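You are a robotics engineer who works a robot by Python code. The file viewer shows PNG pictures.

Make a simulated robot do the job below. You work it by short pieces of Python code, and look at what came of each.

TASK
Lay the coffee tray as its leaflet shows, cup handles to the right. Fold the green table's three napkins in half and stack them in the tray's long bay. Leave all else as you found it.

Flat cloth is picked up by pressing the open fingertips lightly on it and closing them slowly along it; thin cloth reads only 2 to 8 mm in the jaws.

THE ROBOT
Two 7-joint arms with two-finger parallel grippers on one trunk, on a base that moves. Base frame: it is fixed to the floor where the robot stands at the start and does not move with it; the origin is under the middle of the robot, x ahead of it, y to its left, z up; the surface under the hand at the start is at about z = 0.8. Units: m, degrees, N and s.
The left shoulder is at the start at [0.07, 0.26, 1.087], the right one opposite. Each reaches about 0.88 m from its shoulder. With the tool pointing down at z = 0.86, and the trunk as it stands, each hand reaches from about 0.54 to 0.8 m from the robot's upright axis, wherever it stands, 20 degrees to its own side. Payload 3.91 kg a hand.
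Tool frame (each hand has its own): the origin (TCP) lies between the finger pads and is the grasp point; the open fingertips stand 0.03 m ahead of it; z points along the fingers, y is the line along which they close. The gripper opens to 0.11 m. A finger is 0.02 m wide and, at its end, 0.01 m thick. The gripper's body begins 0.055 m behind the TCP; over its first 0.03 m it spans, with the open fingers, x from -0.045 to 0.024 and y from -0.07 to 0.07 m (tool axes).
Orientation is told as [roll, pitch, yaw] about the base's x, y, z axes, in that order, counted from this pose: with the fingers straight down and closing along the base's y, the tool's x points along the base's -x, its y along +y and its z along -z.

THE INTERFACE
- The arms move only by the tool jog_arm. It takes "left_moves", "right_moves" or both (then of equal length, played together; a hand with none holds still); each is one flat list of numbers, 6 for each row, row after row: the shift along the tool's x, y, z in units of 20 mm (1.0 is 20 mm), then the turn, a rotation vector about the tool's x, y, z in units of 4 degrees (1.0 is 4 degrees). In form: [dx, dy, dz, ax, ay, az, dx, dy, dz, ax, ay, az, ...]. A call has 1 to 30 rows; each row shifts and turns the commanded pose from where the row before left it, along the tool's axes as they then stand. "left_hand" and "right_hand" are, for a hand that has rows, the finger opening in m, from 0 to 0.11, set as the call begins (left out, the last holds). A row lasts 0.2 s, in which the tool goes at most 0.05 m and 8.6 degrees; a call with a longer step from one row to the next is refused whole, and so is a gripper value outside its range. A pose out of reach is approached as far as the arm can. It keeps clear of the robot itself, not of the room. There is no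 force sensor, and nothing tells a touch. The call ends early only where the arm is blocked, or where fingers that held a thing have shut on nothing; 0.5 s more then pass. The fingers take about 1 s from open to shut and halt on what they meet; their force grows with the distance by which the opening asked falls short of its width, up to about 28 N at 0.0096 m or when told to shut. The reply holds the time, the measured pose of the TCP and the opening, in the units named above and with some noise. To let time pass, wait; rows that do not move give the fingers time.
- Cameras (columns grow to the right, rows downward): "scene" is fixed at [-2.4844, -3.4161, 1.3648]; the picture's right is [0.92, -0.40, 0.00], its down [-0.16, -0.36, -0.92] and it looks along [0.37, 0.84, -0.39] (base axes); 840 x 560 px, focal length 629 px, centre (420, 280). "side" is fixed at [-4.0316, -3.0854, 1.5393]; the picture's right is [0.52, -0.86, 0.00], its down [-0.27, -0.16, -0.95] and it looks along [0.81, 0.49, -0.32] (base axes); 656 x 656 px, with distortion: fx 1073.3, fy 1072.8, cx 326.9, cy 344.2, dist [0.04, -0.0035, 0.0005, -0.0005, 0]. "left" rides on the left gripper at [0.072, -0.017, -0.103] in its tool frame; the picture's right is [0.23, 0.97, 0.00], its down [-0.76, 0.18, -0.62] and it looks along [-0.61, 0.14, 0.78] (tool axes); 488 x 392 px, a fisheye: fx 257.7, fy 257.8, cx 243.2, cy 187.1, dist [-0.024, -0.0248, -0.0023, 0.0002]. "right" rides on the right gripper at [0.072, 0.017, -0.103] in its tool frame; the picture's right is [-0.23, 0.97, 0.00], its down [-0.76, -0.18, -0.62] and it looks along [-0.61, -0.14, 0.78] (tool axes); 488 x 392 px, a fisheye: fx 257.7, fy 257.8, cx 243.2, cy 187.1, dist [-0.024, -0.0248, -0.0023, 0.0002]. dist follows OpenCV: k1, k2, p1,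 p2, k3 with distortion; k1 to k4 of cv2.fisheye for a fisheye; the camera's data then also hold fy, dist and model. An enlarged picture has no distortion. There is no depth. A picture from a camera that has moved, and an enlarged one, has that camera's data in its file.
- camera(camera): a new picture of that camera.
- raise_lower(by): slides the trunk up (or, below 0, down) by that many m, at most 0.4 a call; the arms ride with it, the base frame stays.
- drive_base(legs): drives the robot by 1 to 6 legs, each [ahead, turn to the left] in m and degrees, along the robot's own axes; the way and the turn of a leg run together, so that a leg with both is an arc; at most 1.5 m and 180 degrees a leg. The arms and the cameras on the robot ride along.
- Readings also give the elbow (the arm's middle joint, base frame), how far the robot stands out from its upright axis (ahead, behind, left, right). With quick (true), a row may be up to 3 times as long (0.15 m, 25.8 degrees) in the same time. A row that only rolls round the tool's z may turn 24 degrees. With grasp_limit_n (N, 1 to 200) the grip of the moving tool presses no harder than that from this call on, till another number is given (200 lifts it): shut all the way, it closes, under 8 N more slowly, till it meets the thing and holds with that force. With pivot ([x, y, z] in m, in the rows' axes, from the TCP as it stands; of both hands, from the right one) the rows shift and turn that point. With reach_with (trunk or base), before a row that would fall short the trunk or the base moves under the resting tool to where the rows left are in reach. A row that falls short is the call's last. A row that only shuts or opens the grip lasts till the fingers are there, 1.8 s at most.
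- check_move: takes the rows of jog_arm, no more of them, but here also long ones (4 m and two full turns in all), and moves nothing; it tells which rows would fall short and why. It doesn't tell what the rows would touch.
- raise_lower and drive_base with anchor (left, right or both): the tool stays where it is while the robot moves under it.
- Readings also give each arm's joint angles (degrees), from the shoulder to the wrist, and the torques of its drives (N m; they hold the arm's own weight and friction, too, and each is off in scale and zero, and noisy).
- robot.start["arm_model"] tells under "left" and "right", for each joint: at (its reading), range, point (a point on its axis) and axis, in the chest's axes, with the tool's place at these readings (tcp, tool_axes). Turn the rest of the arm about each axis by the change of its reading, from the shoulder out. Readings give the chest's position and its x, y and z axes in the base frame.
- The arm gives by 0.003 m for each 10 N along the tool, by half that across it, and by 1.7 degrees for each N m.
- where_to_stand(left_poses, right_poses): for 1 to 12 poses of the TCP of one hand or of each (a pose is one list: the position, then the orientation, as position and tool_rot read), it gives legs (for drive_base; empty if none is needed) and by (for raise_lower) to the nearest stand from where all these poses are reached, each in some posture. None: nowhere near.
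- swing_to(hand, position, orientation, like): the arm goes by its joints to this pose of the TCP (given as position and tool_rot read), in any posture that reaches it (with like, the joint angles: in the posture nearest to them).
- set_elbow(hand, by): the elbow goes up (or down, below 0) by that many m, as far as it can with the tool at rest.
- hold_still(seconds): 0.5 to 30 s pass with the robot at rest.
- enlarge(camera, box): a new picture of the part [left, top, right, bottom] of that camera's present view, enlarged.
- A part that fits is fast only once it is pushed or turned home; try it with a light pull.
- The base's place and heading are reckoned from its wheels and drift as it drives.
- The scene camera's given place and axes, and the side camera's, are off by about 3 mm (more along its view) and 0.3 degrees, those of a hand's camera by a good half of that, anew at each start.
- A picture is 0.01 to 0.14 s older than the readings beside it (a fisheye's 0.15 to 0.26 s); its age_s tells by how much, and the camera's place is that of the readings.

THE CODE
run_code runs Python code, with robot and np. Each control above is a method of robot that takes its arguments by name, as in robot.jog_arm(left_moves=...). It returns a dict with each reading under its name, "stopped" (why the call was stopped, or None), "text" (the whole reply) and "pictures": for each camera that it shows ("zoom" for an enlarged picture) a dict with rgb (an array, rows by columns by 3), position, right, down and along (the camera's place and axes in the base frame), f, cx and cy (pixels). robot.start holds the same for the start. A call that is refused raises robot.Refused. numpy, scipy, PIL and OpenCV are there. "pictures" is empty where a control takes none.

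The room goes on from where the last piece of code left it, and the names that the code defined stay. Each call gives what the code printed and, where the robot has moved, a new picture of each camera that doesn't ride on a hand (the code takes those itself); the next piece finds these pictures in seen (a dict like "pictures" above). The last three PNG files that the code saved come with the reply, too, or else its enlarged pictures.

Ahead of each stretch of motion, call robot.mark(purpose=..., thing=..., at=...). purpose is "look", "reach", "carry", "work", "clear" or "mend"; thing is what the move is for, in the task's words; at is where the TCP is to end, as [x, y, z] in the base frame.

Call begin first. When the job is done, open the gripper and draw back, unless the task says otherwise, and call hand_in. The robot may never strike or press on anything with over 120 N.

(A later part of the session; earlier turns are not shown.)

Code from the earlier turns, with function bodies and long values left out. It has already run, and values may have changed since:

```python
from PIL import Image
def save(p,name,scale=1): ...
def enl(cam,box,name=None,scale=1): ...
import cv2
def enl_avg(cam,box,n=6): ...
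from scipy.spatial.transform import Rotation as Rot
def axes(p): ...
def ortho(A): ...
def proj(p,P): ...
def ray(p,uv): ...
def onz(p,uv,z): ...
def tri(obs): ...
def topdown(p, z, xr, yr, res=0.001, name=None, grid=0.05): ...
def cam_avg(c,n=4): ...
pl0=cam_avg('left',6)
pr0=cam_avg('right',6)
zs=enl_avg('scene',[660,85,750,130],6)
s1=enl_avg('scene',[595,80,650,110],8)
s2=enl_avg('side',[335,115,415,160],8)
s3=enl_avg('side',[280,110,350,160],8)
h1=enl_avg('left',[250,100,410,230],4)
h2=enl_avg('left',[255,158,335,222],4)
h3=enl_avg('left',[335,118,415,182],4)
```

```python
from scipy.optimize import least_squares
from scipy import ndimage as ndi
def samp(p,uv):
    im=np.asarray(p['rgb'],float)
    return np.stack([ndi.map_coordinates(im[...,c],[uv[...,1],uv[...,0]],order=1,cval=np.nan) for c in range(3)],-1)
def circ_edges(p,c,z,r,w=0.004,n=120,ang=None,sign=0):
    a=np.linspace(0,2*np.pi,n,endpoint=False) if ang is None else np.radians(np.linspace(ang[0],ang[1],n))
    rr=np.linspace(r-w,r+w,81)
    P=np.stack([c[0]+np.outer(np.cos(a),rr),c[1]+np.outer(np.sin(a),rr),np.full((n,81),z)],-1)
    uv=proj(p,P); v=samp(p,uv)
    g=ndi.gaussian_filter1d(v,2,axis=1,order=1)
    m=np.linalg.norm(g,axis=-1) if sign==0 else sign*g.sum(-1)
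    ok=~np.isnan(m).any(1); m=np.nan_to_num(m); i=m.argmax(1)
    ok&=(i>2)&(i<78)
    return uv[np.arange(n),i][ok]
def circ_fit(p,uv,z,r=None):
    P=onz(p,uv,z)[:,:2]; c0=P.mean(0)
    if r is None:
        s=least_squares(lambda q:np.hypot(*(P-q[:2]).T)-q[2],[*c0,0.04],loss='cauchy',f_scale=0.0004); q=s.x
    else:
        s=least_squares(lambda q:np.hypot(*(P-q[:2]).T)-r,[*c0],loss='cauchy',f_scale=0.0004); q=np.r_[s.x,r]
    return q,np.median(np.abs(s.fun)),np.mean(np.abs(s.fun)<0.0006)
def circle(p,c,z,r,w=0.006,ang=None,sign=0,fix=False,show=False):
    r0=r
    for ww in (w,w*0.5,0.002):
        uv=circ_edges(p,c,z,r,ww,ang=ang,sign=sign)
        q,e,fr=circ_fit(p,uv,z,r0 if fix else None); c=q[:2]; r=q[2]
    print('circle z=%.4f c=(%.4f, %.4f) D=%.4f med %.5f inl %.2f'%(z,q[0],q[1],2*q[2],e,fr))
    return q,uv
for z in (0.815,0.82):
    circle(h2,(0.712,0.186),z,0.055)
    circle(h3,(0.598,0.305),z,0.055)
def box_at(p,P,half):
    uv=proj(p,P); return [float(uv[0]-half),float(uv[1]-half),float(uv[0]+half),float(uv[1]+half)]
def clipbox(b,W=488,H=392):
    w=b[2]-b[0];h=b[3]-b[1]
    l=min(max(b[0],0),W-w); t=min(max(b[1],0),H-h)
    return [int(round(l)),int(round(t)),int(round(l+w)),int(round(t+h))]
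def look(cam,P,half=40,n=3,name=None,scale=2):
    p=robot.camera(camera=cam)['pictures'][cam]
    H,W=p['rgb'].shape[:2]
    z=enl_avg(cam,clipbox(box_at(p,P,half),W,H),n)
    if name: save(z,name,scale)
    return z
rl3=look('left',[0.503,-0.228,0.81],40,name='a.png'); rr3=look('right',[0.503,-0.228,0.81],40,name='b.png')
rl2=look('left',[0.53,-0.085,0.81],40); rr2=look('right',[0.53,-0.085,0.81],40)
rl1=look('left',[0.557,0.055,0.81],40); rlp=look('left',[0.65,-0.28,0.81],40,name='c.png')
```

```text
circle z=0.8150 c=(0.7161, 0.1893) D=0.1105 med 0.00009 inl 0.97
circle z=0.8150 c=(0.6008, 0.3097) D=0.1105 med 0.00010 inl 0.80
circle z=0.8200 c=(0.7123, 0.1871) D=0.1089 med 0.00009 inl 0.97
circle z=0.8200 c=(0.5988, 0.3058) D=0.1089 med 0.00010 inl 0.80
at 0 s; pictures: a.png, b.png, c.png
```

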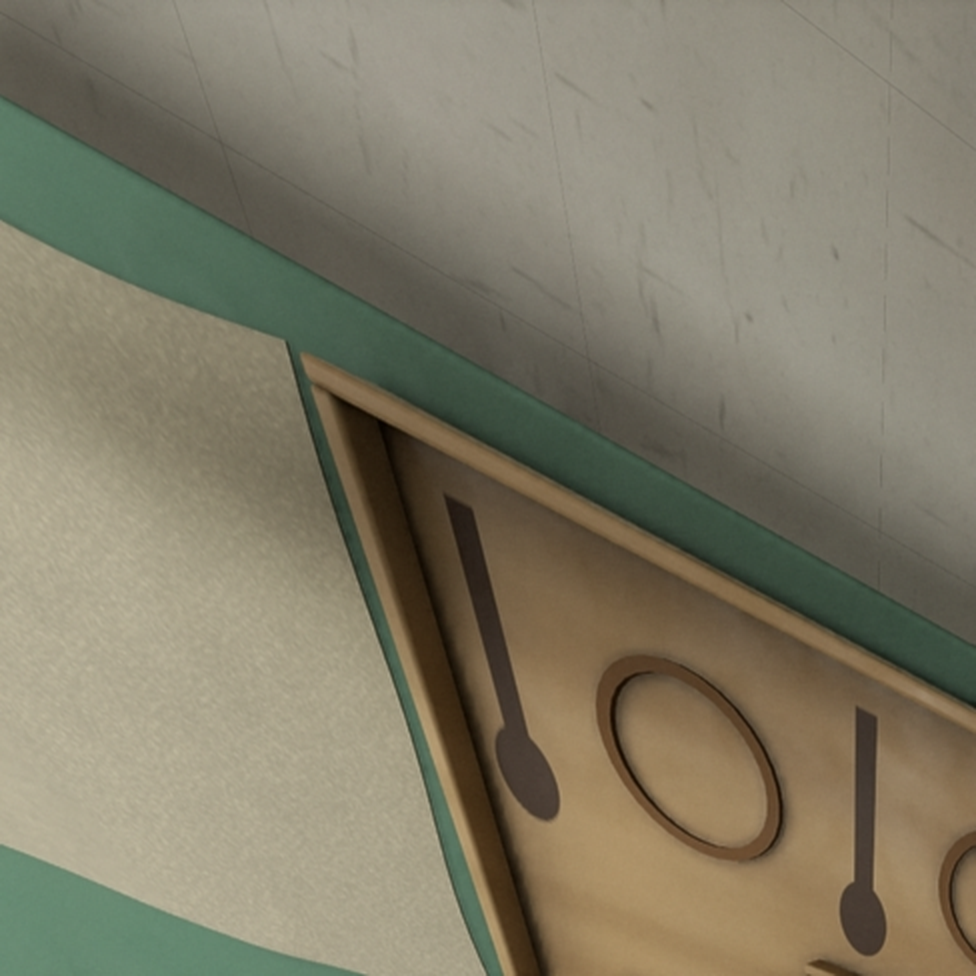

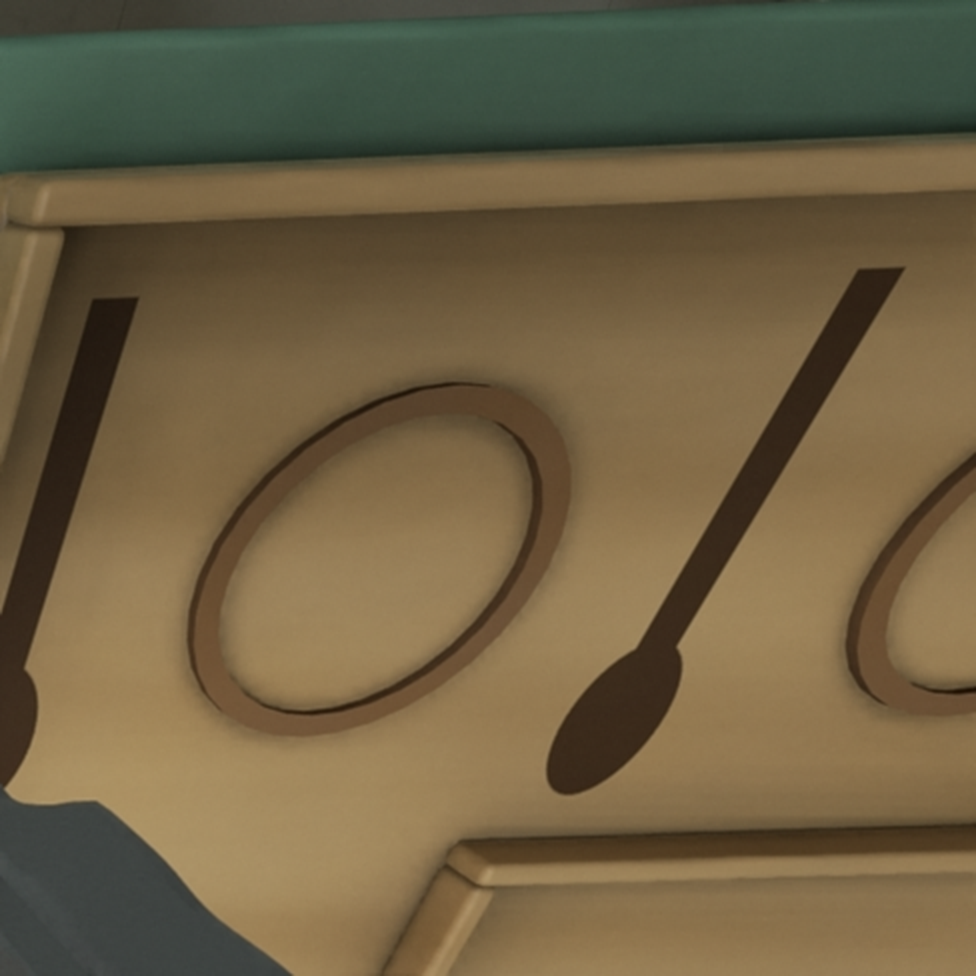

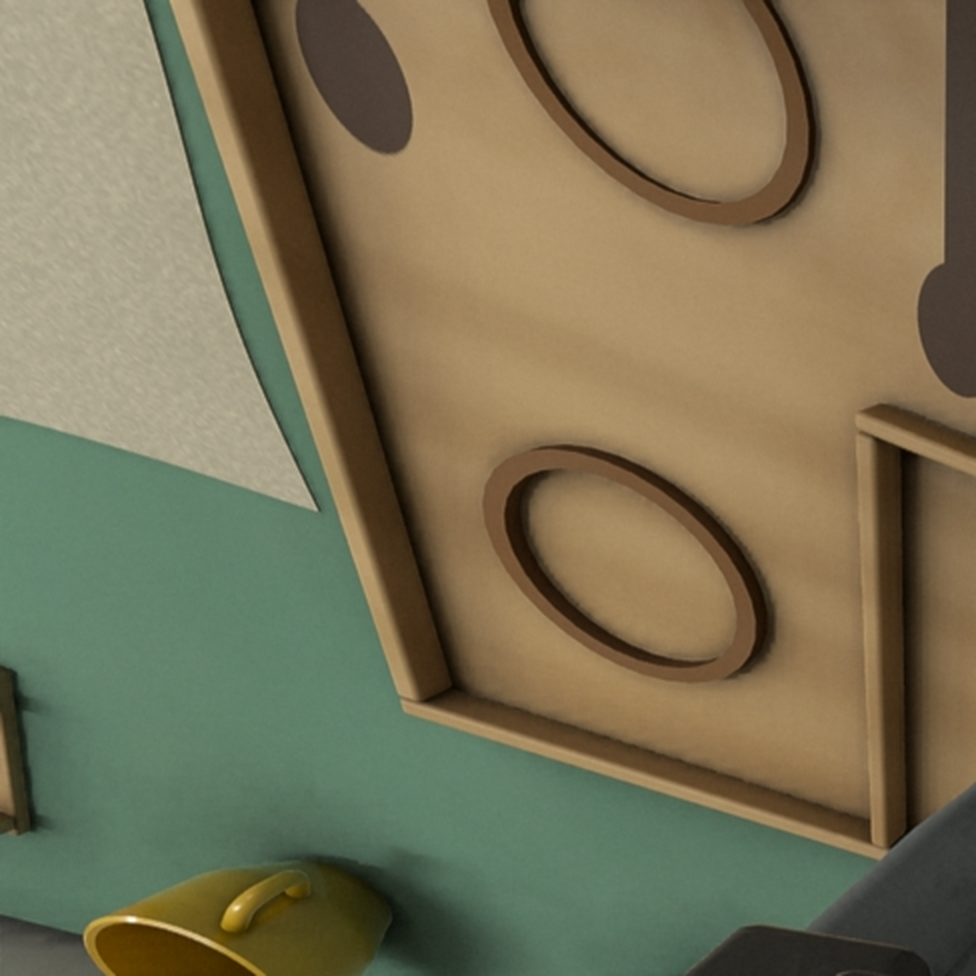

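```python
def U(x,y,s=2): return ((x+0.5)/s-0.5,(y+0.5)/s-0.5)
np.set_printoptions(precision=4,suppress=True,linewidth=150)
for a,b in [((443,493),(93,299)),((472,508),(138,297)),((857,707),(859,269)),((877,717),(905,267))]:
    print(tri([(rl3,U(*a)),(rr3,U(*b))]))
n1=look('right',[0.41,-0.335,0.80],40,name='a.png'); n2=look('right',[0.655,-0.38,0.80],40,name='b.png')
```

```text
(array([ 0.4348, -0.2918,  0.8103]), [array([-0.1, -0.5]), array([-0.2,  0.8])])
(array([ 0.4365, -0.2833,  0.8102]), [array([-0.1, -0.5]), array([-0.2,  0.8])])
(array([ 0.4627, -0.1503,  0.8102]), [array([ 0. , -0.1]), array([-0.1,  0.2])])
(array([ 0.4641, -0.1422,  0.8105]), [array([-0.,  0.]), array([ 0., -0.])])
at 0 s; pictures: a.png, b.png
```

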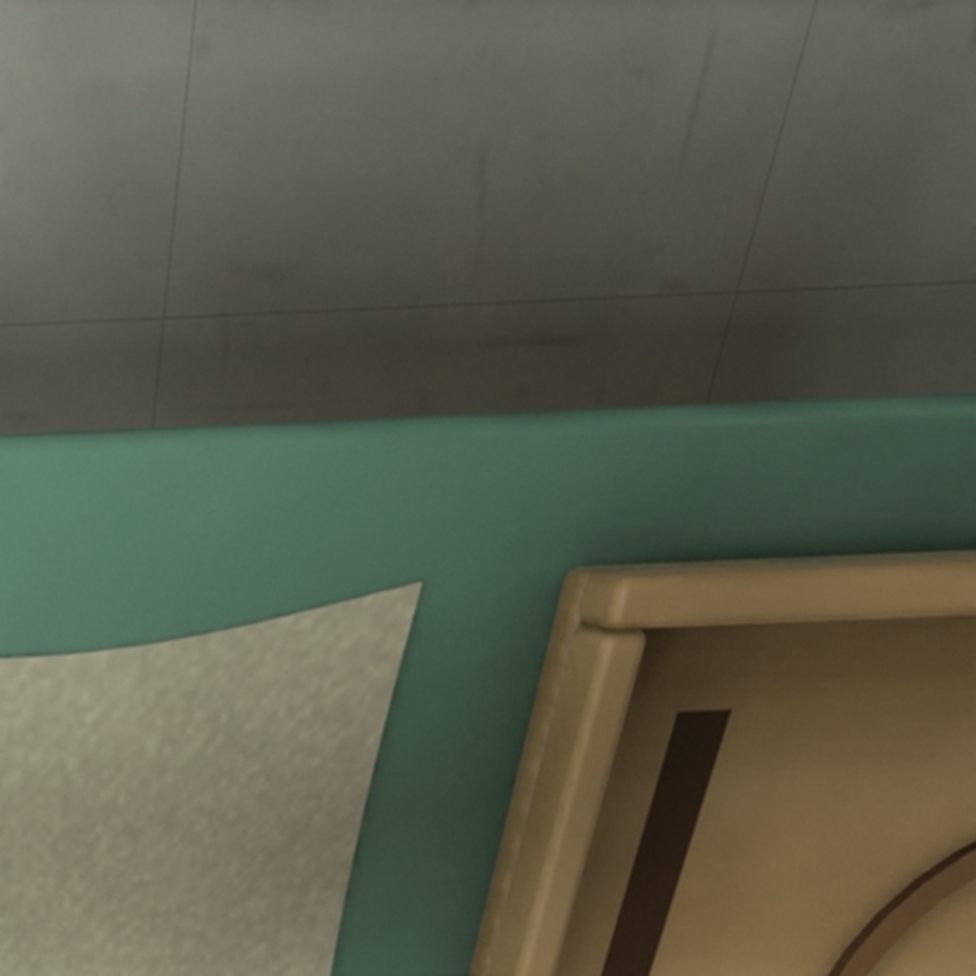

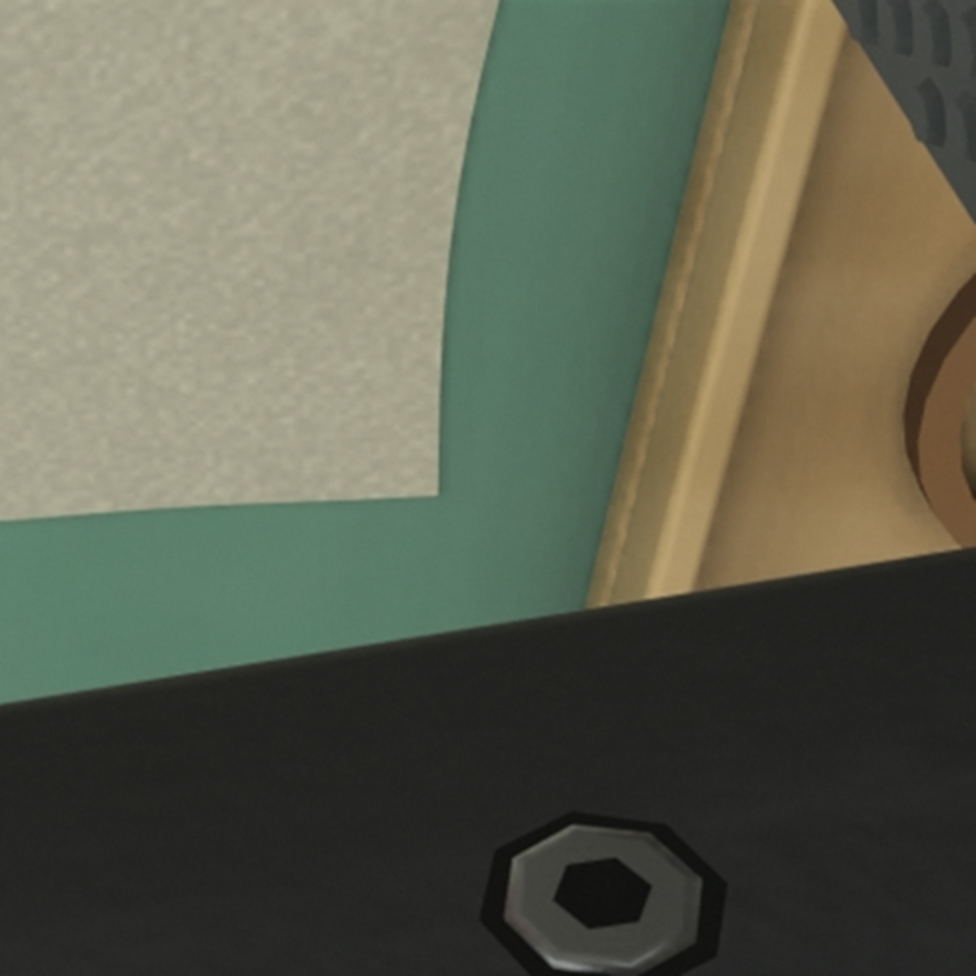

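```python
print(tri([(rl3,U(286,341)),(n1,U(422,582))]))
print(tri([(rlp,U(319,511)),(n2,U(439,495))]))
print('rim corner',tri([(rl3,U(334,392)),(n1,U(643,632))]))
print('bay corner',tri([(rlp,U(857,420)),(rr3,U(478,871))]))
TH=np.arctan2(0.4634-0.4357,-0.14625+0.28755); print(np.degrees(TH))
def mosaic_pics(cam,boxes,n=2):
    return [enl_avg(cam,b,n) for b in boxes]
TH=np.radians(-11.1)
eu=np.array([np.cos(TH),np.sin(TH),0]); ev=np.array([-np.sin(TH),np.cos(TH),0])
def W(u,v,z=0): return eu*u+ev*v+np.array([0,0,z])
def T(P): P=np.asarray(P,float); return np.array([P[0]*eu[0]+P[1]*eu[1],P[0]*ev[0]+P[1]*ev[1]]+([P[2]] if len(P)>2 else []))
def tmap(ps,z,ur,vr,res=0.0005,name=None,grid=0.02):
    us=np.arange(ur[1],ur[0],-res); vs=np.arange(vr[1],vr[0],-res)
    A,B=np.meshgrid(us,vs,indexing='ij')
    P=A[...,None]*eu+B[...,None]*ev+np.array([0,0,z])
    out=np.zeros(A.shape+(3,),np.float32); best=np.zeros(A.shape)
    for p in ps:
        uv=proj(p,P).astype(np.float32); H,Wd=p['rgb'].shape[:2]
        front=((P-p['position'])@np.asarray(p['along']))>0
        ins=np.minimum(np.minimum(uv[...,0],Wd-1-uv[...,0]),np.minimum(uv[...,1],H-1-uv[...,1]))
        sc=np.where((ins>0)&front,p['f']+ins*0.01,0)
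        im=cv2.remap(np.asarray(p['rgb']).astype(np.float32),uv[...,0],uv[...,1],cv2.INTER_CUBIC)
        m=sc>best; out[m]=im[m]; best[m]=sc[m]
    im=np.clip(out,0,255).astype(np.uint8).copy()
    raw=im.copy()
    if grid:
        ov=im.copy()
        gu=np.arange(np.ceil(ur[0]/grid)*grid,ur[1],grid); gv=np.arange(np.ceil(vr[0]/grid)*grid,vr[1],grid)
        for x in gu:
            r=int(round((ur[1]-x)/res)); cv2.line(ov,(0,r),(im.shape[1],r),(0,0,255),1)
        for y in gv:
            c=int(round((vr[1]-y)/res)); cv2.line(ov,(c,0),(c,im.shape[0]),(0,0,255),1)
        im=cv2.addWeighted(im,0.8,ov,0.2,0)
        for x in gu:
            r=int(round((ur[1]-x)/res)); cv2.putText(im,'%.2f'%x,(2,r-2),0,0.38,(255,30,30),1)
        for y in gv:
            c=int(round((vr[1]-y)/res)); cv2.putText(im,'%.2f'%y,(c+1,12),0,0.33,(255,30,30),1)
    if name: Image.fromarray(im).save(name)
    return raw
def tiles(cam,xs,ys,s=80,n=1):
    return [enl_avg(cam,clipbox([x,y,x+s,y+s]),n) for x in xs for y in ys]
TL=tiles('left',range(20,420,65),range(0,200,60))
TR=tiles('right',range(0,440,65),range(20,220,60))
tmap(TL+[pl0],0.8103,(0.45,0.82),(-0.26,0.28),name='a.png')
tmap(TR+[pr0],0.803,(0.42,0.86),(-0.82,-0.18),name='b.png');
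```

```text
(array([ 0.4078, -0.3317,  0.8028]), [array([-0.2, -0.7]), array([-0.2,  1.2])])
(array([ 0.6547, -0.3827,  0.8021]), [array([-0.,  0.]), array([ 0. , -0.1])])
rim corner (array([ 0.419 , -0.3042,  0.8222]), [array([0.1, 0.6]), array([ 0.2, -1.1])])
bay corner (array([ 0.5775, -0.191 ,  0.8214]), [array([ 0.2, -0.6]), array([-0.1,  0.7])])
11.091426065846102
at 0 s; pictures: a.png, b.png
```

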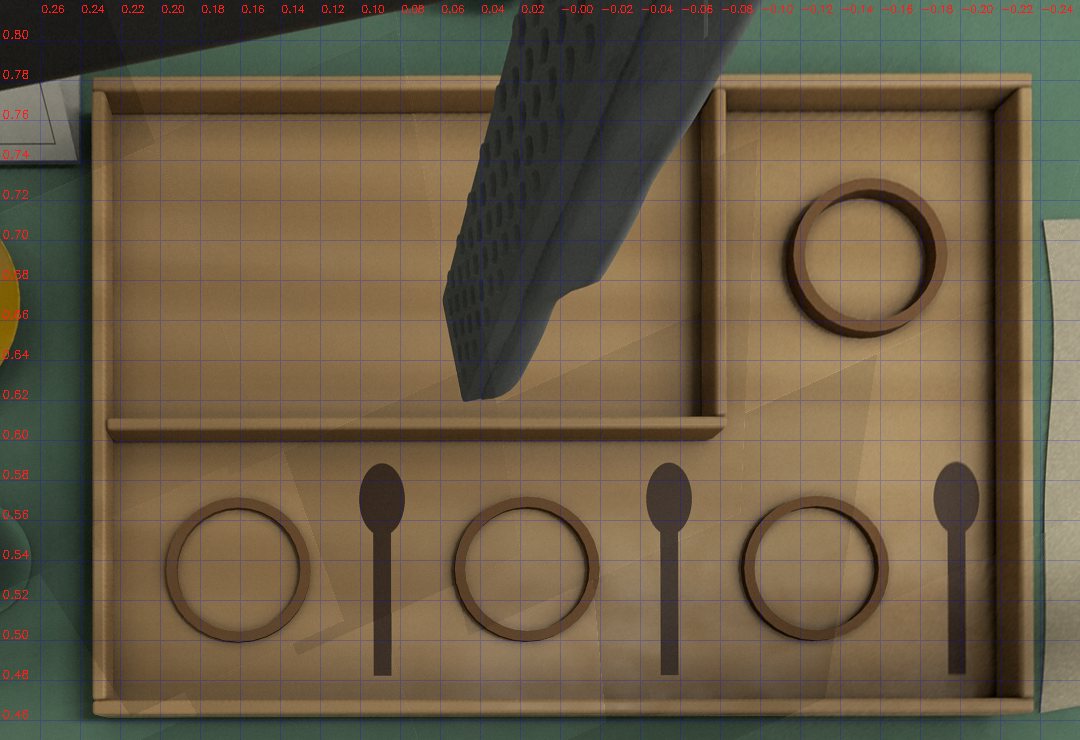

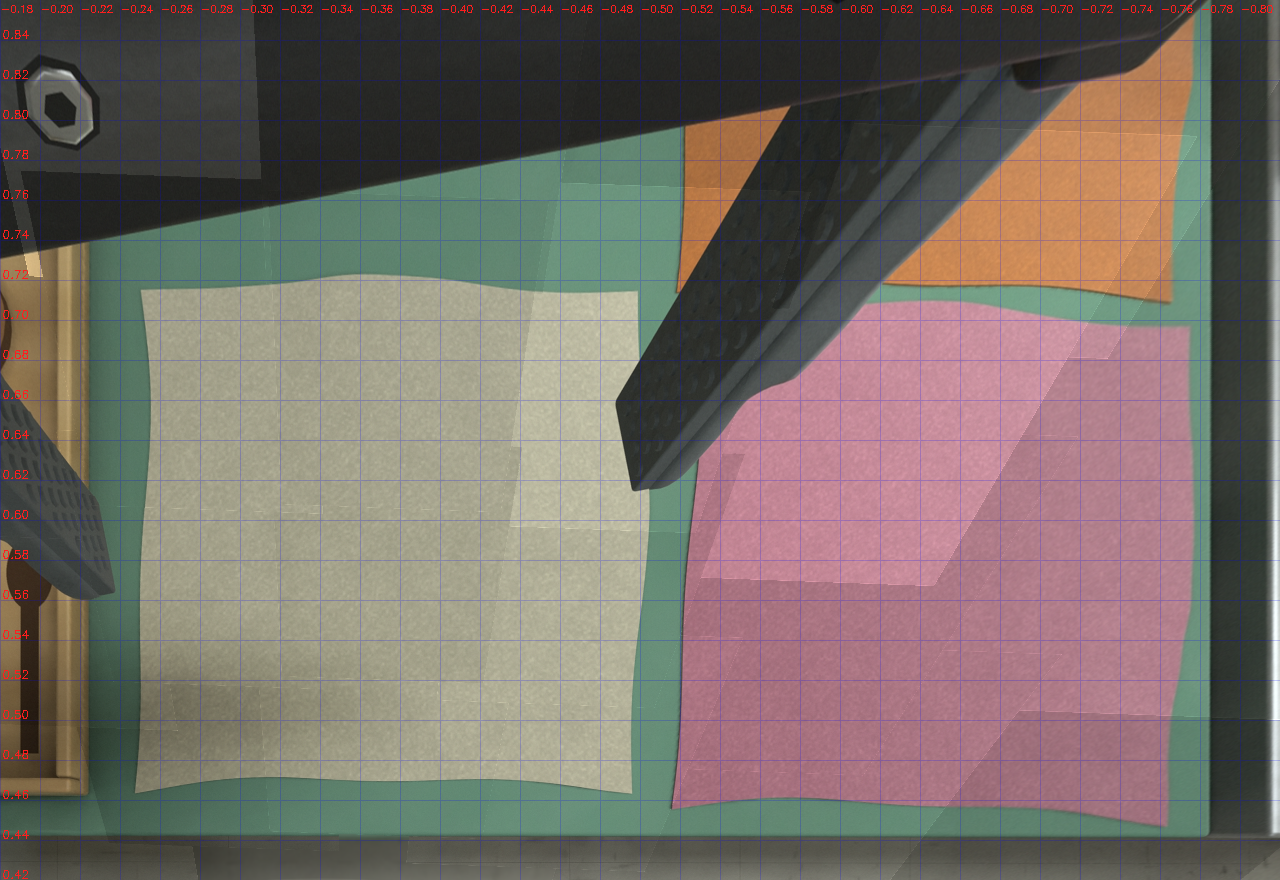

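```python
S_a=enl_avg('scene',[598,45,738,138],8); save(S_a,'a.png',2)
D_a=enl_avg('side',[245,70,355,180],8); save(D_a,'b.png',2)
D_b=enl_avg('side',[335,70,445,180],8); save(D_b,'c.png',2)
print(S_a['f'],D_a['f'])
```

```text
3773.2 6404.9
at 0 s; pictures: a.png, b.png, c.png
```

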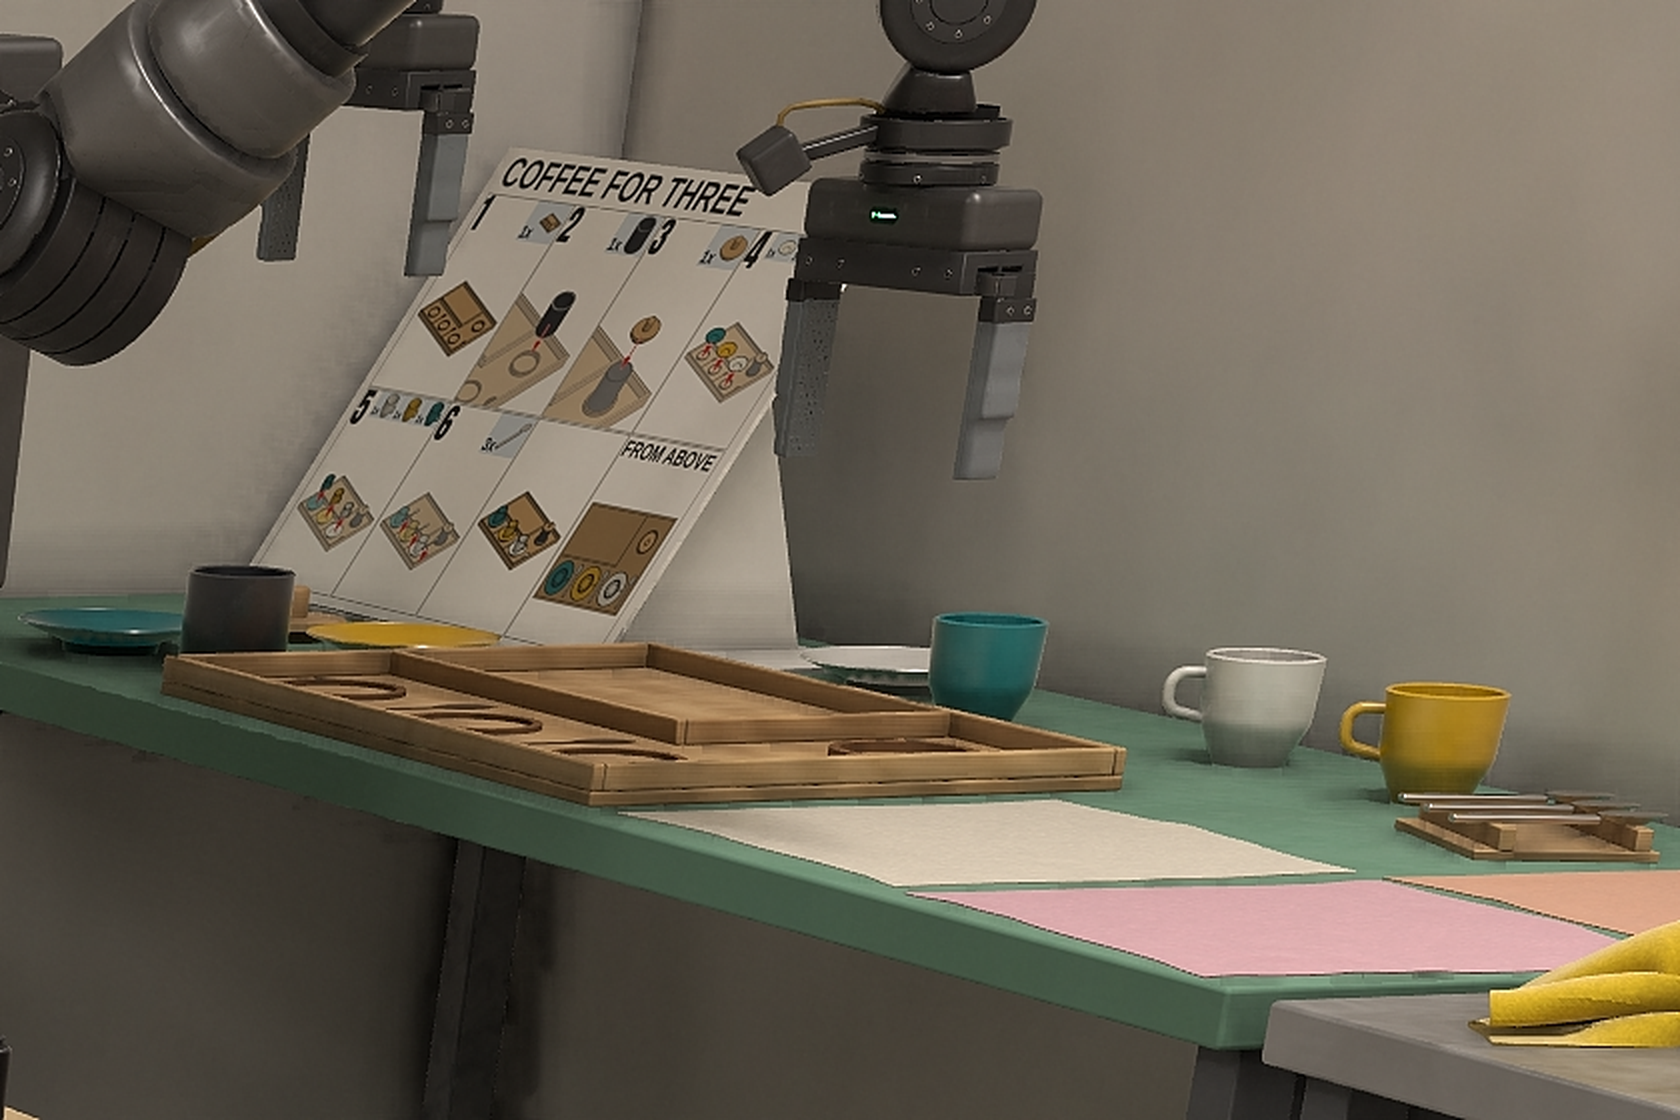

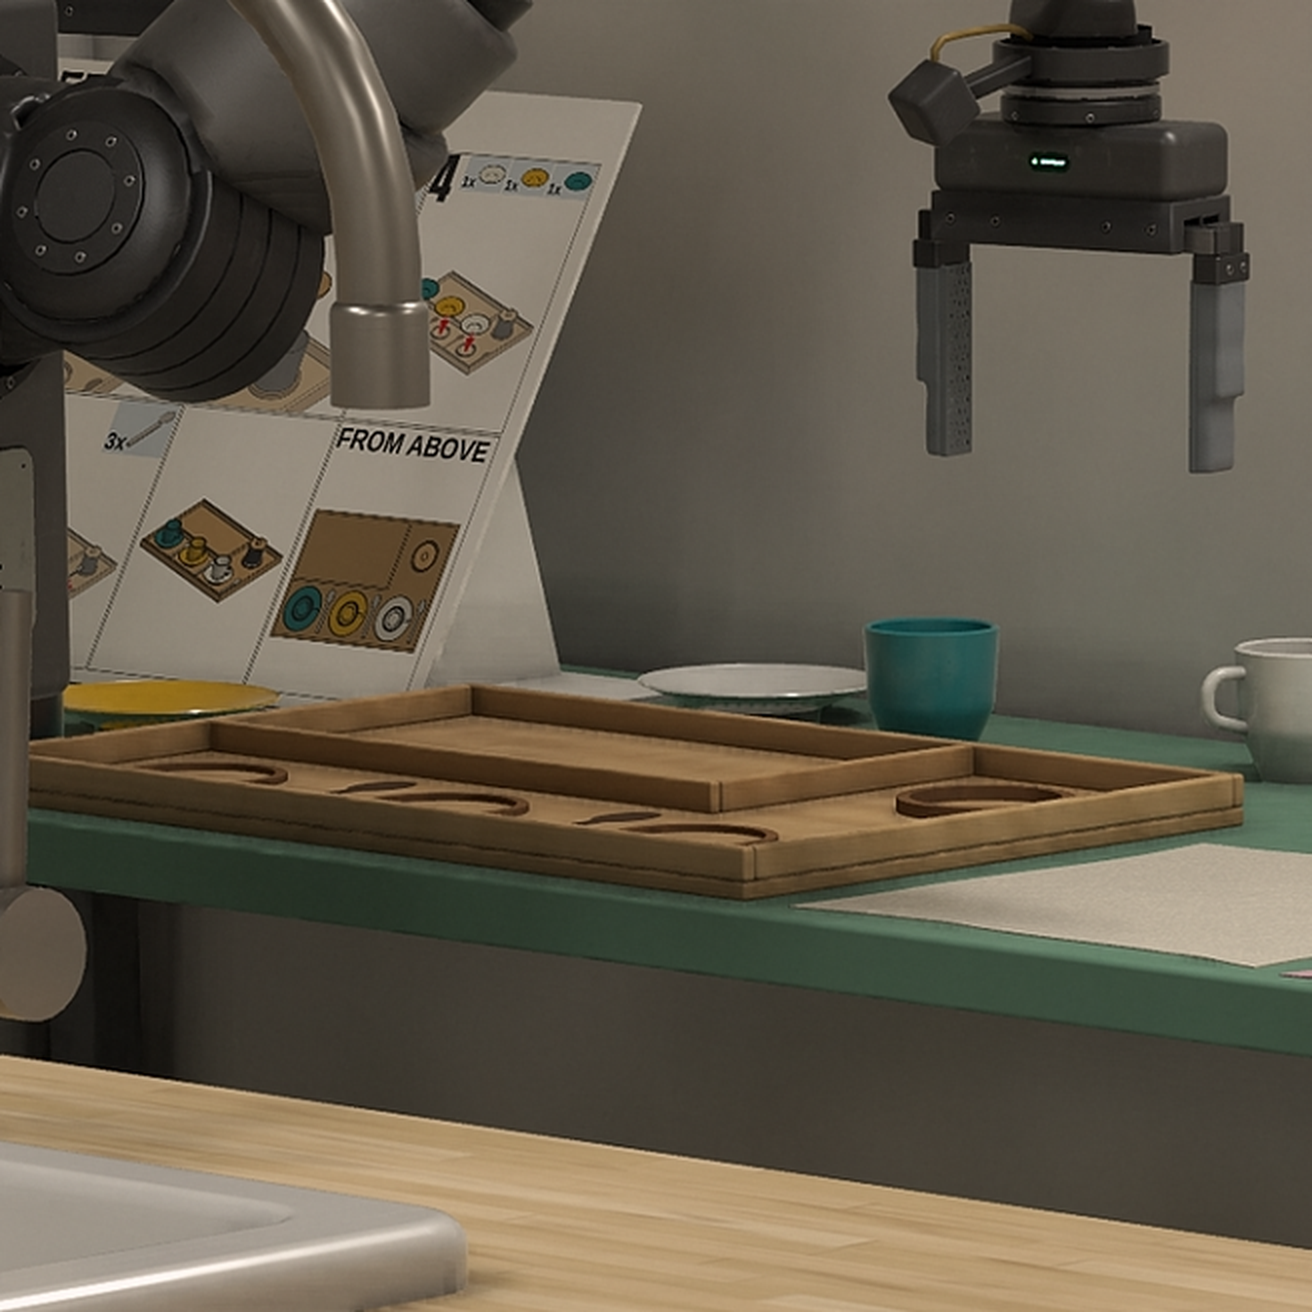

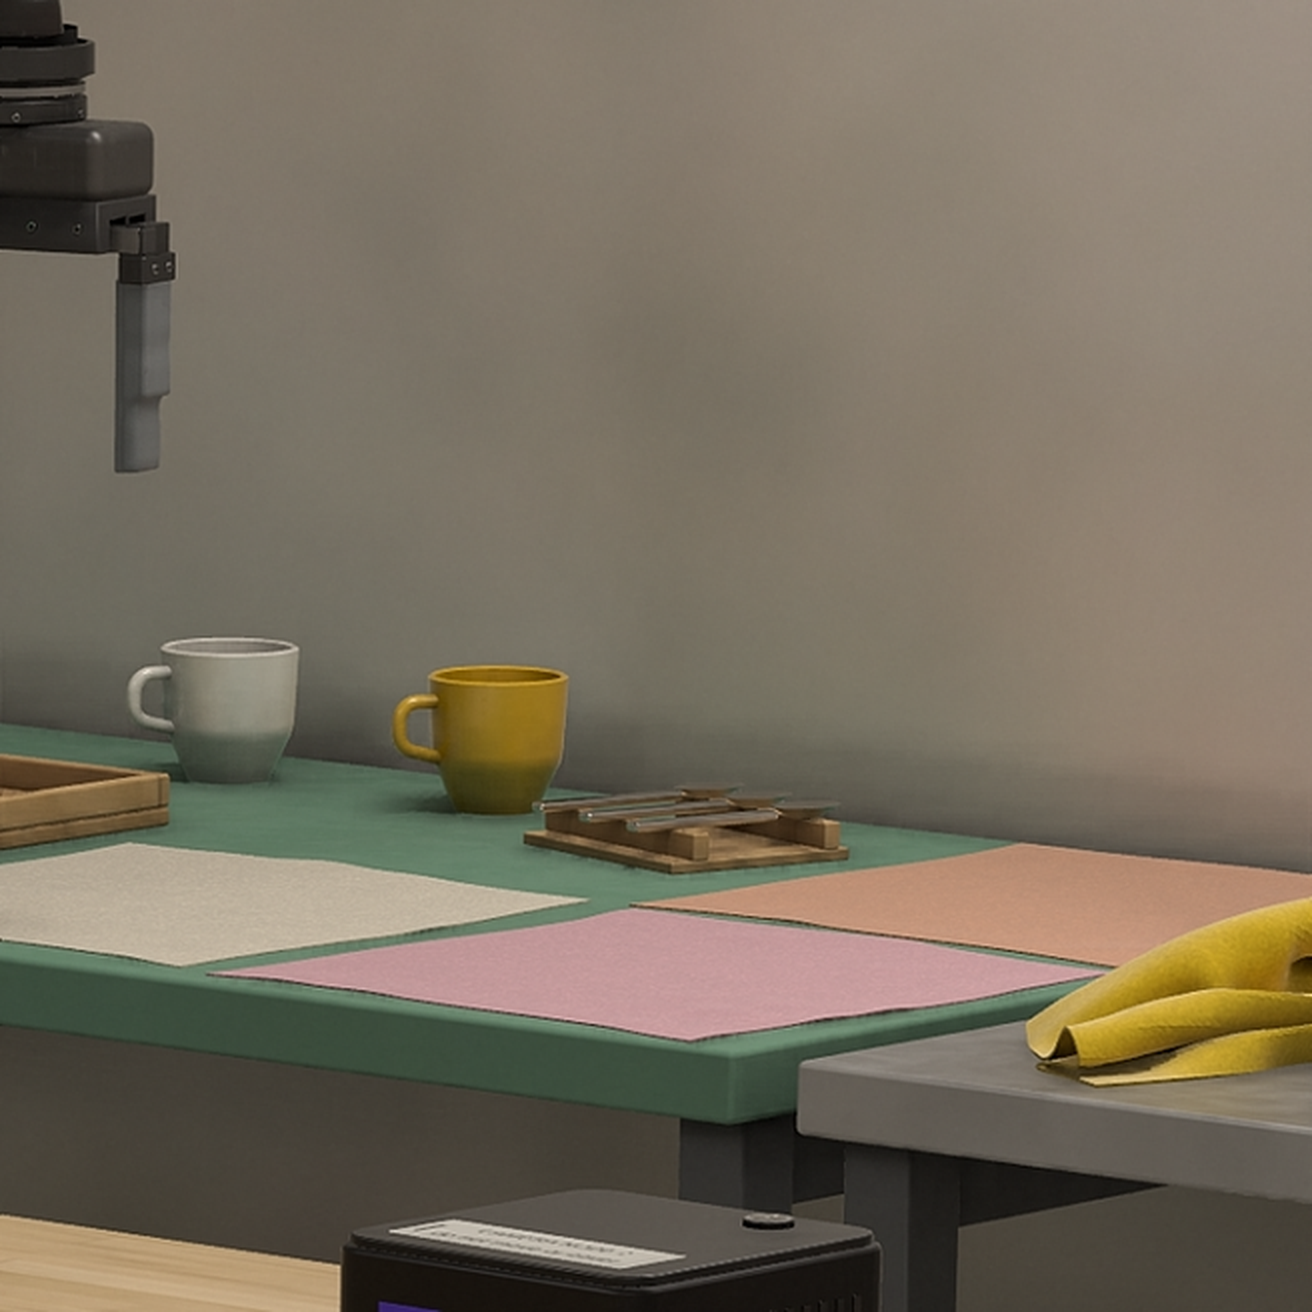

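```python
def adj(p,q):
    p=dict(p); Rm=Rot.from_rotvec(q[:3]).as_matrix(); A=ortho(axes(p))@Rm.T
    p['right'],p['down'],p['along']=A; p['position']=np.asarray(p['position'])+q[3:6]; return p
def calib(obs):
    def f(q): return np.r_[np.concatenate([(proj(adj(p,q),W(*P))-np.array(U(*uv)))/p['f']*5000 for p,P,uv in obs]),q[3:6]/0.004]
    s=least_squares(f,np.zeros(6),x_scale=1e-3); print(np.degrees(s.x[:3]),s.x[3:],np.round(s.fun[:-3],1)); return s.x
zn=0.8025
qs=calib([(S_a,(0.463,-0.2245,0.822),(593,767)),(S_a,(0.463,-0.2245,0.802),(590,806)),(S_a,(0.7713,-0.2245,0.822),(1126,748)),(S_a,(0.7713,-0.2245,0.802),(1121,789)),
 (S_a,(0.463,0.230,0.822),(166,659)),(S_a,(0.463,0.230,0.802),(162,694)),(S_a,(0.4635,-0.2475,zn),(617,813)),(S_a,(0.7155,-0.2505,zn),(1054,800)),(S_a,(0.7145,-0.4985,zn),(1356,871)),
 (S_a,(0.4635,-0.4955,zn),(899,886)),(S_a,(0.456,-0.516,zn),(905,893)),(S_a,(0.447,-0.763,zn),(1205,976)),(S_a,(0.714,-0.518,zn),(1383,879))])
qd=calib([(D_a,(0.463,-0.2245,0.822),(745,848)),(D_a,(0.463,-0.2245,0.802),(745,898)),(D_a,(0.7713,-0.2245,0.822),(1243,775)),(D_a,(0.7713,-0.2245,0.802),(1243,823)),
 (D_a,(0.4635,-0.2475,zn),(790,907)),(D_a,(0.7155,-0.2505,zn),(1204,843)),(D_a,(0.4635,-0.4955,zn),(1256,966)),(D_b,(0.7145,-0.4985,zn),(589,900)),(D_b,(0.456,-0.516,zn),(205,974)),(D_b,(0.447,-0.763,zn),(697,1040)),(D_b,(0.714,-0.518,zn),(629,906))])
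Sa=adj(S_a,qs); Da=adj(D_a,qd); Db=adj(D_b,qd)
def tt(name,obs):
    X,e=tri([(p,U(*uv)) for p,uv in obs]); print(name,T(X),e); return X
tt('teal cup rim',[(Sa,(990,619)),(Da,(931,627))])
tt('white cup rim',[(Sa,(1267,655)),(Db,(230,647))])
tt('yellow cup rim',[(Sa,(1448,690)),(Db,(498,675))])
tt('spoon1 end',[(Sa,(1401,798)),(Db,(536,806))])
tt('spoon2 end',[(Sa,(1424,807)),(Db,(583,815))])
tt('spoon3 end',[(Sa,(1451,818)),(Db,(632,826))])
tt('spoon3 tip',[(Sa,(1666,816)),(Db,(842,803))])
tt('white saucer',[(Sa,(897,657)),(Da,(757,681))])
tt('yellow saucer',[(Sa,(404,633)),(Da,(160,699))])
tt('rest corner',[(Sa,(1472,859)),(Db,(672,873))])
tt('R outer fingertip',[(Sa,(976,478)),(Da,(1211,471))]);print(T([0.4365,-0.4522-0.06,0.9814]))
print('leaflet', tri([(Sa,U(630,440)),(Da,U(338,428))]))
```

```text
[ 0.1345 -0.1786  0.0291] [-0.0025  0.0062  0.0013] [ 2.6  0.4  0.9  0.9  1.3  1.9  0.3  0.6 -0.6 -0.5 -0.8  0.2 -0.2 -0.2  1.7 -0.6 -0.1 -0.4 -2.7 -0.3  0.4 -0.3 -1.   0.1 -1.8 -1.8]
[-0.0288 -0.1425 -0.1944] [0.0007 0.0069 0.0001] [ 0.9  1.   1.   0.9  1.   0.6  0.8  0.5 -0.  -1.   0.3 -0.3 -0.9 -0.3  0.6 -0.2  0.9 -0.5 -3.9  0.2 -0.7 -0.7]
teal cup rim [0.8473 0.0239 0.8578] [array([-0.1,  0.5]), array([ 0. , -0.6])]
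white cup rim [ 0.9044 -0.1421  0.8573] [array([-0. ,  0.2]), array([ 0. , -0.2])]
yellow cup rim [ 0.9056 -0.2911  0.8577] [array([-0. ,  0.1]), array([ 0. , -0.1])]
spoon1 end [ 0.8196 -0.3834  0.8188] [array([ 0.1, -0.5]), array([-0. ,  0.6])]
spoon2 end [ 0.8067 -0.4191  0.8197] [array([ 0.1, -0.4]), array([-0. ,  0.5])]
spoon3 end [ 0.798  -0.4522  0.8191] [array([ 0.1, -0.4]), array([-0. ,  0.5])]
spoon3 tip [ 0.8925 -0.4877  0.8224] [array([ 0.1, -0.5]), array([-0. ,  0.6])]
white saucer [0.8889 0.1668 0.8189] [array([-0.2,  0.7]), array([ 0. , -0.9])]
yellow saucer [0.6639 0.3189 0.8192] [array([-0.2,  1.2]), array([ 0. , -1.6])]
rest corner [ 0.7971 -0.4745  0.8022] [array([ 0.1, -0.2]), array([-0. ,  0.3])]
R outer fingertip [ 0.5259 -0.4173  0.9829] [array([-0.1,  0.5]), array([ 0. , -0.6])]
[ 0.5269 -0.4186  0.9814]
leaflet (array([0.8732, 0.1953, 0.9216]), [array([-0.1,  0.6]), array([ 0. , -0.8])])
at 0 s; pictures: none, as the robot has not moved
```

```python
AM=robot.start['arm_model']
def rodr(a,t):
    K=np.array([[0,-a[2],a[1]],[a[2],0,-a[0]],[-a[1],a[0],0]]); return np.eye(3)+np.sin(t)*K+(1-np.cos(t))*K@K
ARM={}
for s in AM:
    m=AM[s]; ax=np.array(m['axis']); ax/=np.linalg.norm(ax,axis=1,keepdims=True)
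    ARM[s]=dict(at=np.array(m['at']),rg=np.array(m['range']),pt=np.array(m['point']),ax=ax,tcp=np.array(m['tcp']),R=ortho(np.array(m['tool_axes']).T))
def fk(s,q):
    m=ARM[s]; Rm=np.eye(3); t=np.zeros(3); pts=[];axs=[]
    for i in range(7):
        pts.append(Rm@m['pt'][i]+t); axs.append(Rm@m['ax'][i])
        Ri=rodr(m['ax'][i],np.radians(q[i]-m['at'][i])); t=t+Rm@(m['pt'][i]-Ri@m['pt'][i]); Rm=Rm@Ri
    return Rm@m['tcp']+t,Rm@m['R'],np.array(pts),np.array(axs)
R0=np.array([[-1,0,0],[0,1,0],[0,0,-1.]])
def RPY(r,p,y): return Rot.from_euler('xyz',[r,p,y],degrees=True).as_matrix()@R0
def toRPY(Rm): return Rot.from_matrix(Rm@R0.T).as_euler('xyz',degrees=True)
def ik(s,P,Rt,q0,it=60,marg=3):
    m=ARM[s]; q=np.array(q0,float); lo=m['rg'][:,0]+marg; hi=m['rg'][:,1]-marg; q=np.clip(q,lo,hi)
    for k in range(it):
        p,Rm,pts,axs=fk(s,q)
        e=np.r_[P-p,0.25*Rot.from_matrix(Rt@Rm.T).as_rotvec()]
        if np.linalg.norm(e)<2e-4: break
        J=np.r_[np.cross(axs,p-pts).T,0.25*axs.T]
        free=np.ones(7,bool)
        for _ in range(3):
            Jf=J*free; dq=np.degrees(Jf.T@np.linalg.solve(Jf@Jf.T+4e-4*np.eye(6),e))
            bad=((q<=lo)&(dq<0))|((q>=hi)&(dq>0))
            if not bad.any(): break
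            free&=~bad
        dq*=min(1,15/max(np.abs(dq).max(),1e-9)); q=np.clip(q+dq,lo,hi)
    return q,np.linalg.norm(e)
for s in ARM:
    print(s,[np.round(x,3) for x in fk(s,np.zeros(7))[:3]], np.round(fk(s,np.zeros(7))[3],2))
topdown(pl0,0.05,(-0.1,0.9),(-0.6,0.9),res=0.002,name='a.png',grid=0.1)
topdown(pr0,0.05,(-0.1,0.9),(-1.2,0.6),res=0.002,name='b.png',grid=0.1)
enl('scene',[480,0,780,300],'c.png',1.3);
```

```text
left [array([ 0.07 ,  0.26 , -0.878]), array([[-1., -0.,  0.],
       [-0.,  1., -0.],
       [-0., -0., -1.]]), array([[ 0.07 ,  0.188,  0.   ],
       [ 0.07 ,  0.26 , -0.   ],
       [ 0.07 ,  0.26 , -0.114],
       [ 0.101,  0.26 , -0.378],
       [ 0.07 ,  0.26 , -0.611],
       [ 0.07 ,  0.26 , -0.688],
       [ 0.07 ,  0.26 , -0.743]])] [[ 0. -1.  0.]
 [ 1. -0.  0.]
 [-0.  0.  1.]
 [ 0. -1.  0.]
 [ 1.  0.  0.]
 [ 0. -1.  0.]
 [-0.  0.  1.]]
right [array([ 0.07 , -0.26 , -0.878]), array([[-1.,  0.,  0.],
       [ 0.,  1., -0.],
       [-0., -0., -1.]]), array([[ 0.07 , -0.188,  0.   ],
       [ 0.07 , -0.26 ,  0.   ],
       [ 0.07 , -0.26 , -0.113],
       [ 0.101, -0.26 , -0.378],
       [ 0.07 , -0.26 , -0.61 ],
       [ 0.07 , -0.26 , -0.688],
       [ 0.07 , -0.26 , -0.743]])] [[ 0. -1.  0.]
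 [-1.  0. -0.]
 [ 0. -0. -1.]
 [-0. -1.  0.]
 [-1.  0. -0.]
 [-0. -1.  0.]
 [ 0. -0. -1.]]
at 0 s; pictures: a.png, b.png, c.png
```

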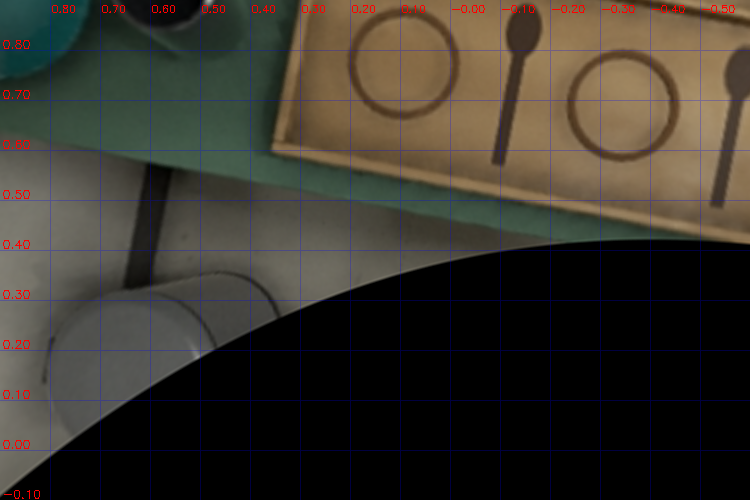

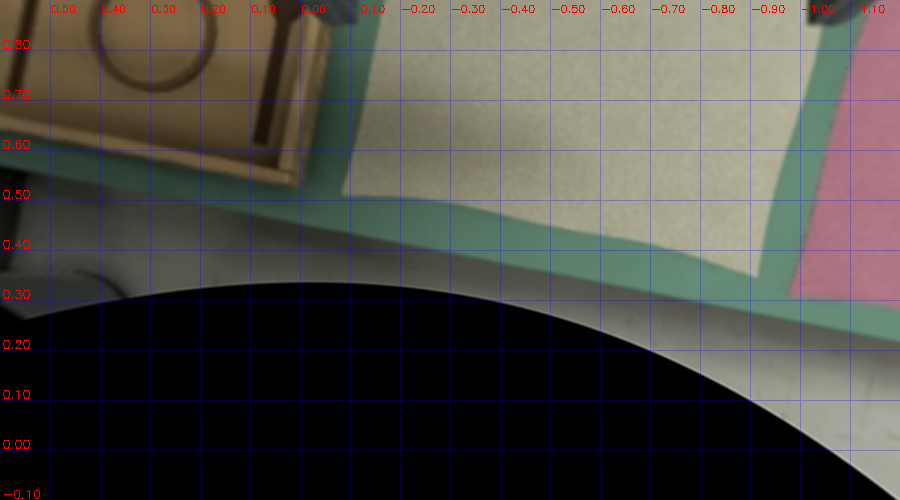

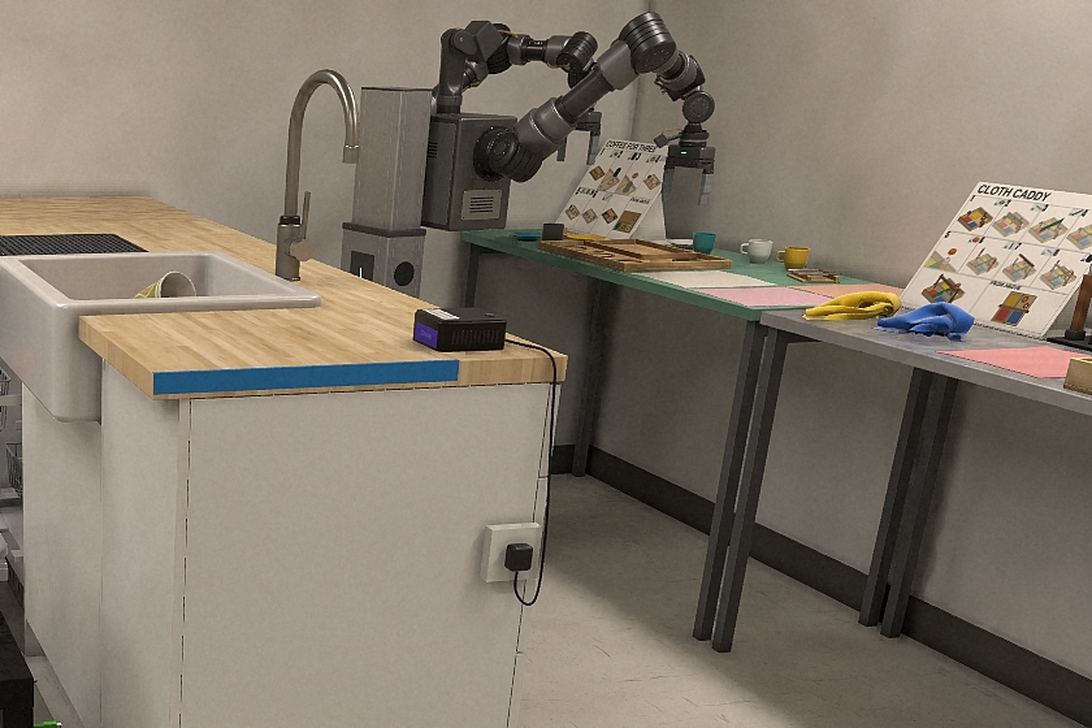

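```python
import time
sc=adj(robot.camera(camera='scene')['pictures']['scene'],qs); sd=adj(robot.camera(camera='side')['pictures']['side'],qd)
X,e=tri([(sc,(624,147)),(sd,(437,189))]); print('counter corner',T(X),e)
print('counter far edge',T(onz(sc,np.array([455.,81]),X[2])))
# analytic elbow sweep for a given tool pose
def sweep(s,P,Rt,n=12,seed=None):
    rng=np.random.default_rng(0); m=ARM[s]; out=[]
    seeds=[m['at'],ARM['left']['at']*1,np.array([30,60,0,80,-40,30,0.]),np.array([60,40,-60,80,-60,40,0.]),np.array([0,100,-20,90,-60,30,0.]),np.array([40,90,-50,70,-70,10,0.])]
    for q0 in seeds:
        q,e=ik(s,P,Rt,q0)
        if e<1e-3: out.append(q)
    return out
t0=time.time()
print(fk('left',[30,60,0,80,-40,30,0.])[0],fk('right',[30,60,0,80,-40,30,0.])[0])
# wrist-only reach (j7 free)
def ik5(s,P,zt,q0,marg=4,it=40):
    m=ARM[s]; q=np.array(q0,float); lo=m['rg'][:,0]+marg; hi=m['rg'][:,1]-marg; q=np.clip(q,lo,hi)
    for k in range(it):
        p,Rm,pts,axs=fk(s,q); z=Rm[:,2]
        e=np.r_[P-p,0.25*(zt-z)]
        if np.linalg.norm(e)<5e-4: break
        J=np.r_[np.cross(axs,p-pts).T,0.25*np.cross(axs,z).T]
        free=np.ones(7,bool)
        for _ in range(3):
            Jf=J*free; dq=np.degrees(Jf.T@np.linalg.solve(Jf@Jf.T+4e-4*np.eye(6),e))
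            bad=((q<=lo)&(dq<0))|((q>=hi)&(dq>0))
            if not bad.any(): break
            free&=~bad
        dq*=min(1,20/max(np.abs(dq).max(),1e-9)); q=np.clip(q+dq,lo,hi)
    return q,np.linalg.norm(e)
for dz in (-0.15,-0.25,-0.35,-0.45):
    print('dz',dz,' y from 0.75 to -0.35')
    for x in np.arange(0.8,0.19,-0.05):
        row=''
        for y in np.arange(0.75,-0.36,-0.05):
            ok=False
            if np.linalg.norm([x-0.07,y-0.26,dz+0.19])<0.70:
                for q0 in ([60,70,-70,80,-70,30,0.],[130,3,-110,80,-80,42,0],[-21,137,16,112,-60,35,0]):
                    q,e=ik5('left',np.array([x,y,dz]),np.array([0,0,-1.]),q0,it=25)
                    if e<1e-3: ok=True;break
            row+='#' if ok else '.'
        print('%.2f'%x,row)
    print(time.time()-t0)
```

```text
counter corner [-0.5664 -1.7553  0.9182] [array([-0.1,  0.6]), array([-0. , -0.7])]
counter far edge [-0.5198  0.7051  0.9182]
[ 0.6268  0.5186 -0.058 ] [ 0.6268 -0.5181 -0.0579]
dz -0.15  y from 0.75 to -0.35
0.80 .......................
0.75 .......................
0.70 .......................
0.65 ......#########........
0.60 ....############.......
0.55 .################......
0.50 ##################.....
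0.45 ##################.....
0.40 ##################.....
0.35 ########....######.....
0.30 ######........####.....
0.25 #####..........##......
0.20 #####...........#......
2.119260311126709
dz -0.25  y from 0.75 to -0.35
0.80 .......................
0.75 .......................
0.70 ........#####..........
0.65 .....###########.......
0.60 ...##############......
0.55 ..###############......
0.50 .#################.....
0.45 ##################.....
0.40 ##################.....
0.35 ########....######.....
0.30 #######.......###......
0.25 ######.........##......
0.20 #####..................
3.8599209785461426
dz -0.35  y from 0.75 to -0.35
0.80 .......................
0.75 .......................
0.70 .........###...........
0.65 .....##########........
0.60 ...#############.......
0.55 ..###############......
0.50 .#################.....
0.45 ##################.....
0.40 ##################.....
0.35 ##################.....
0.30 ########.....####......
0.25 #######.......###......
0.20 ######.................
5.374952793121338
dz -0.45  y from 0.75 to -0.35
0.80 .......................
0.75 .......................
0.70 .......................
0.65 ......########.........
0.60 ....############.......
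0.55 ..###############......
0.50 .################......
0.45 ##################.....
0.40 ##################.....
0.35 ##################.....
0.30 ##################.....
0.25 #################......
0.20 #########...####.......
6.339816570281982
at 0 s; pictures: none, as the robot has not moved
```

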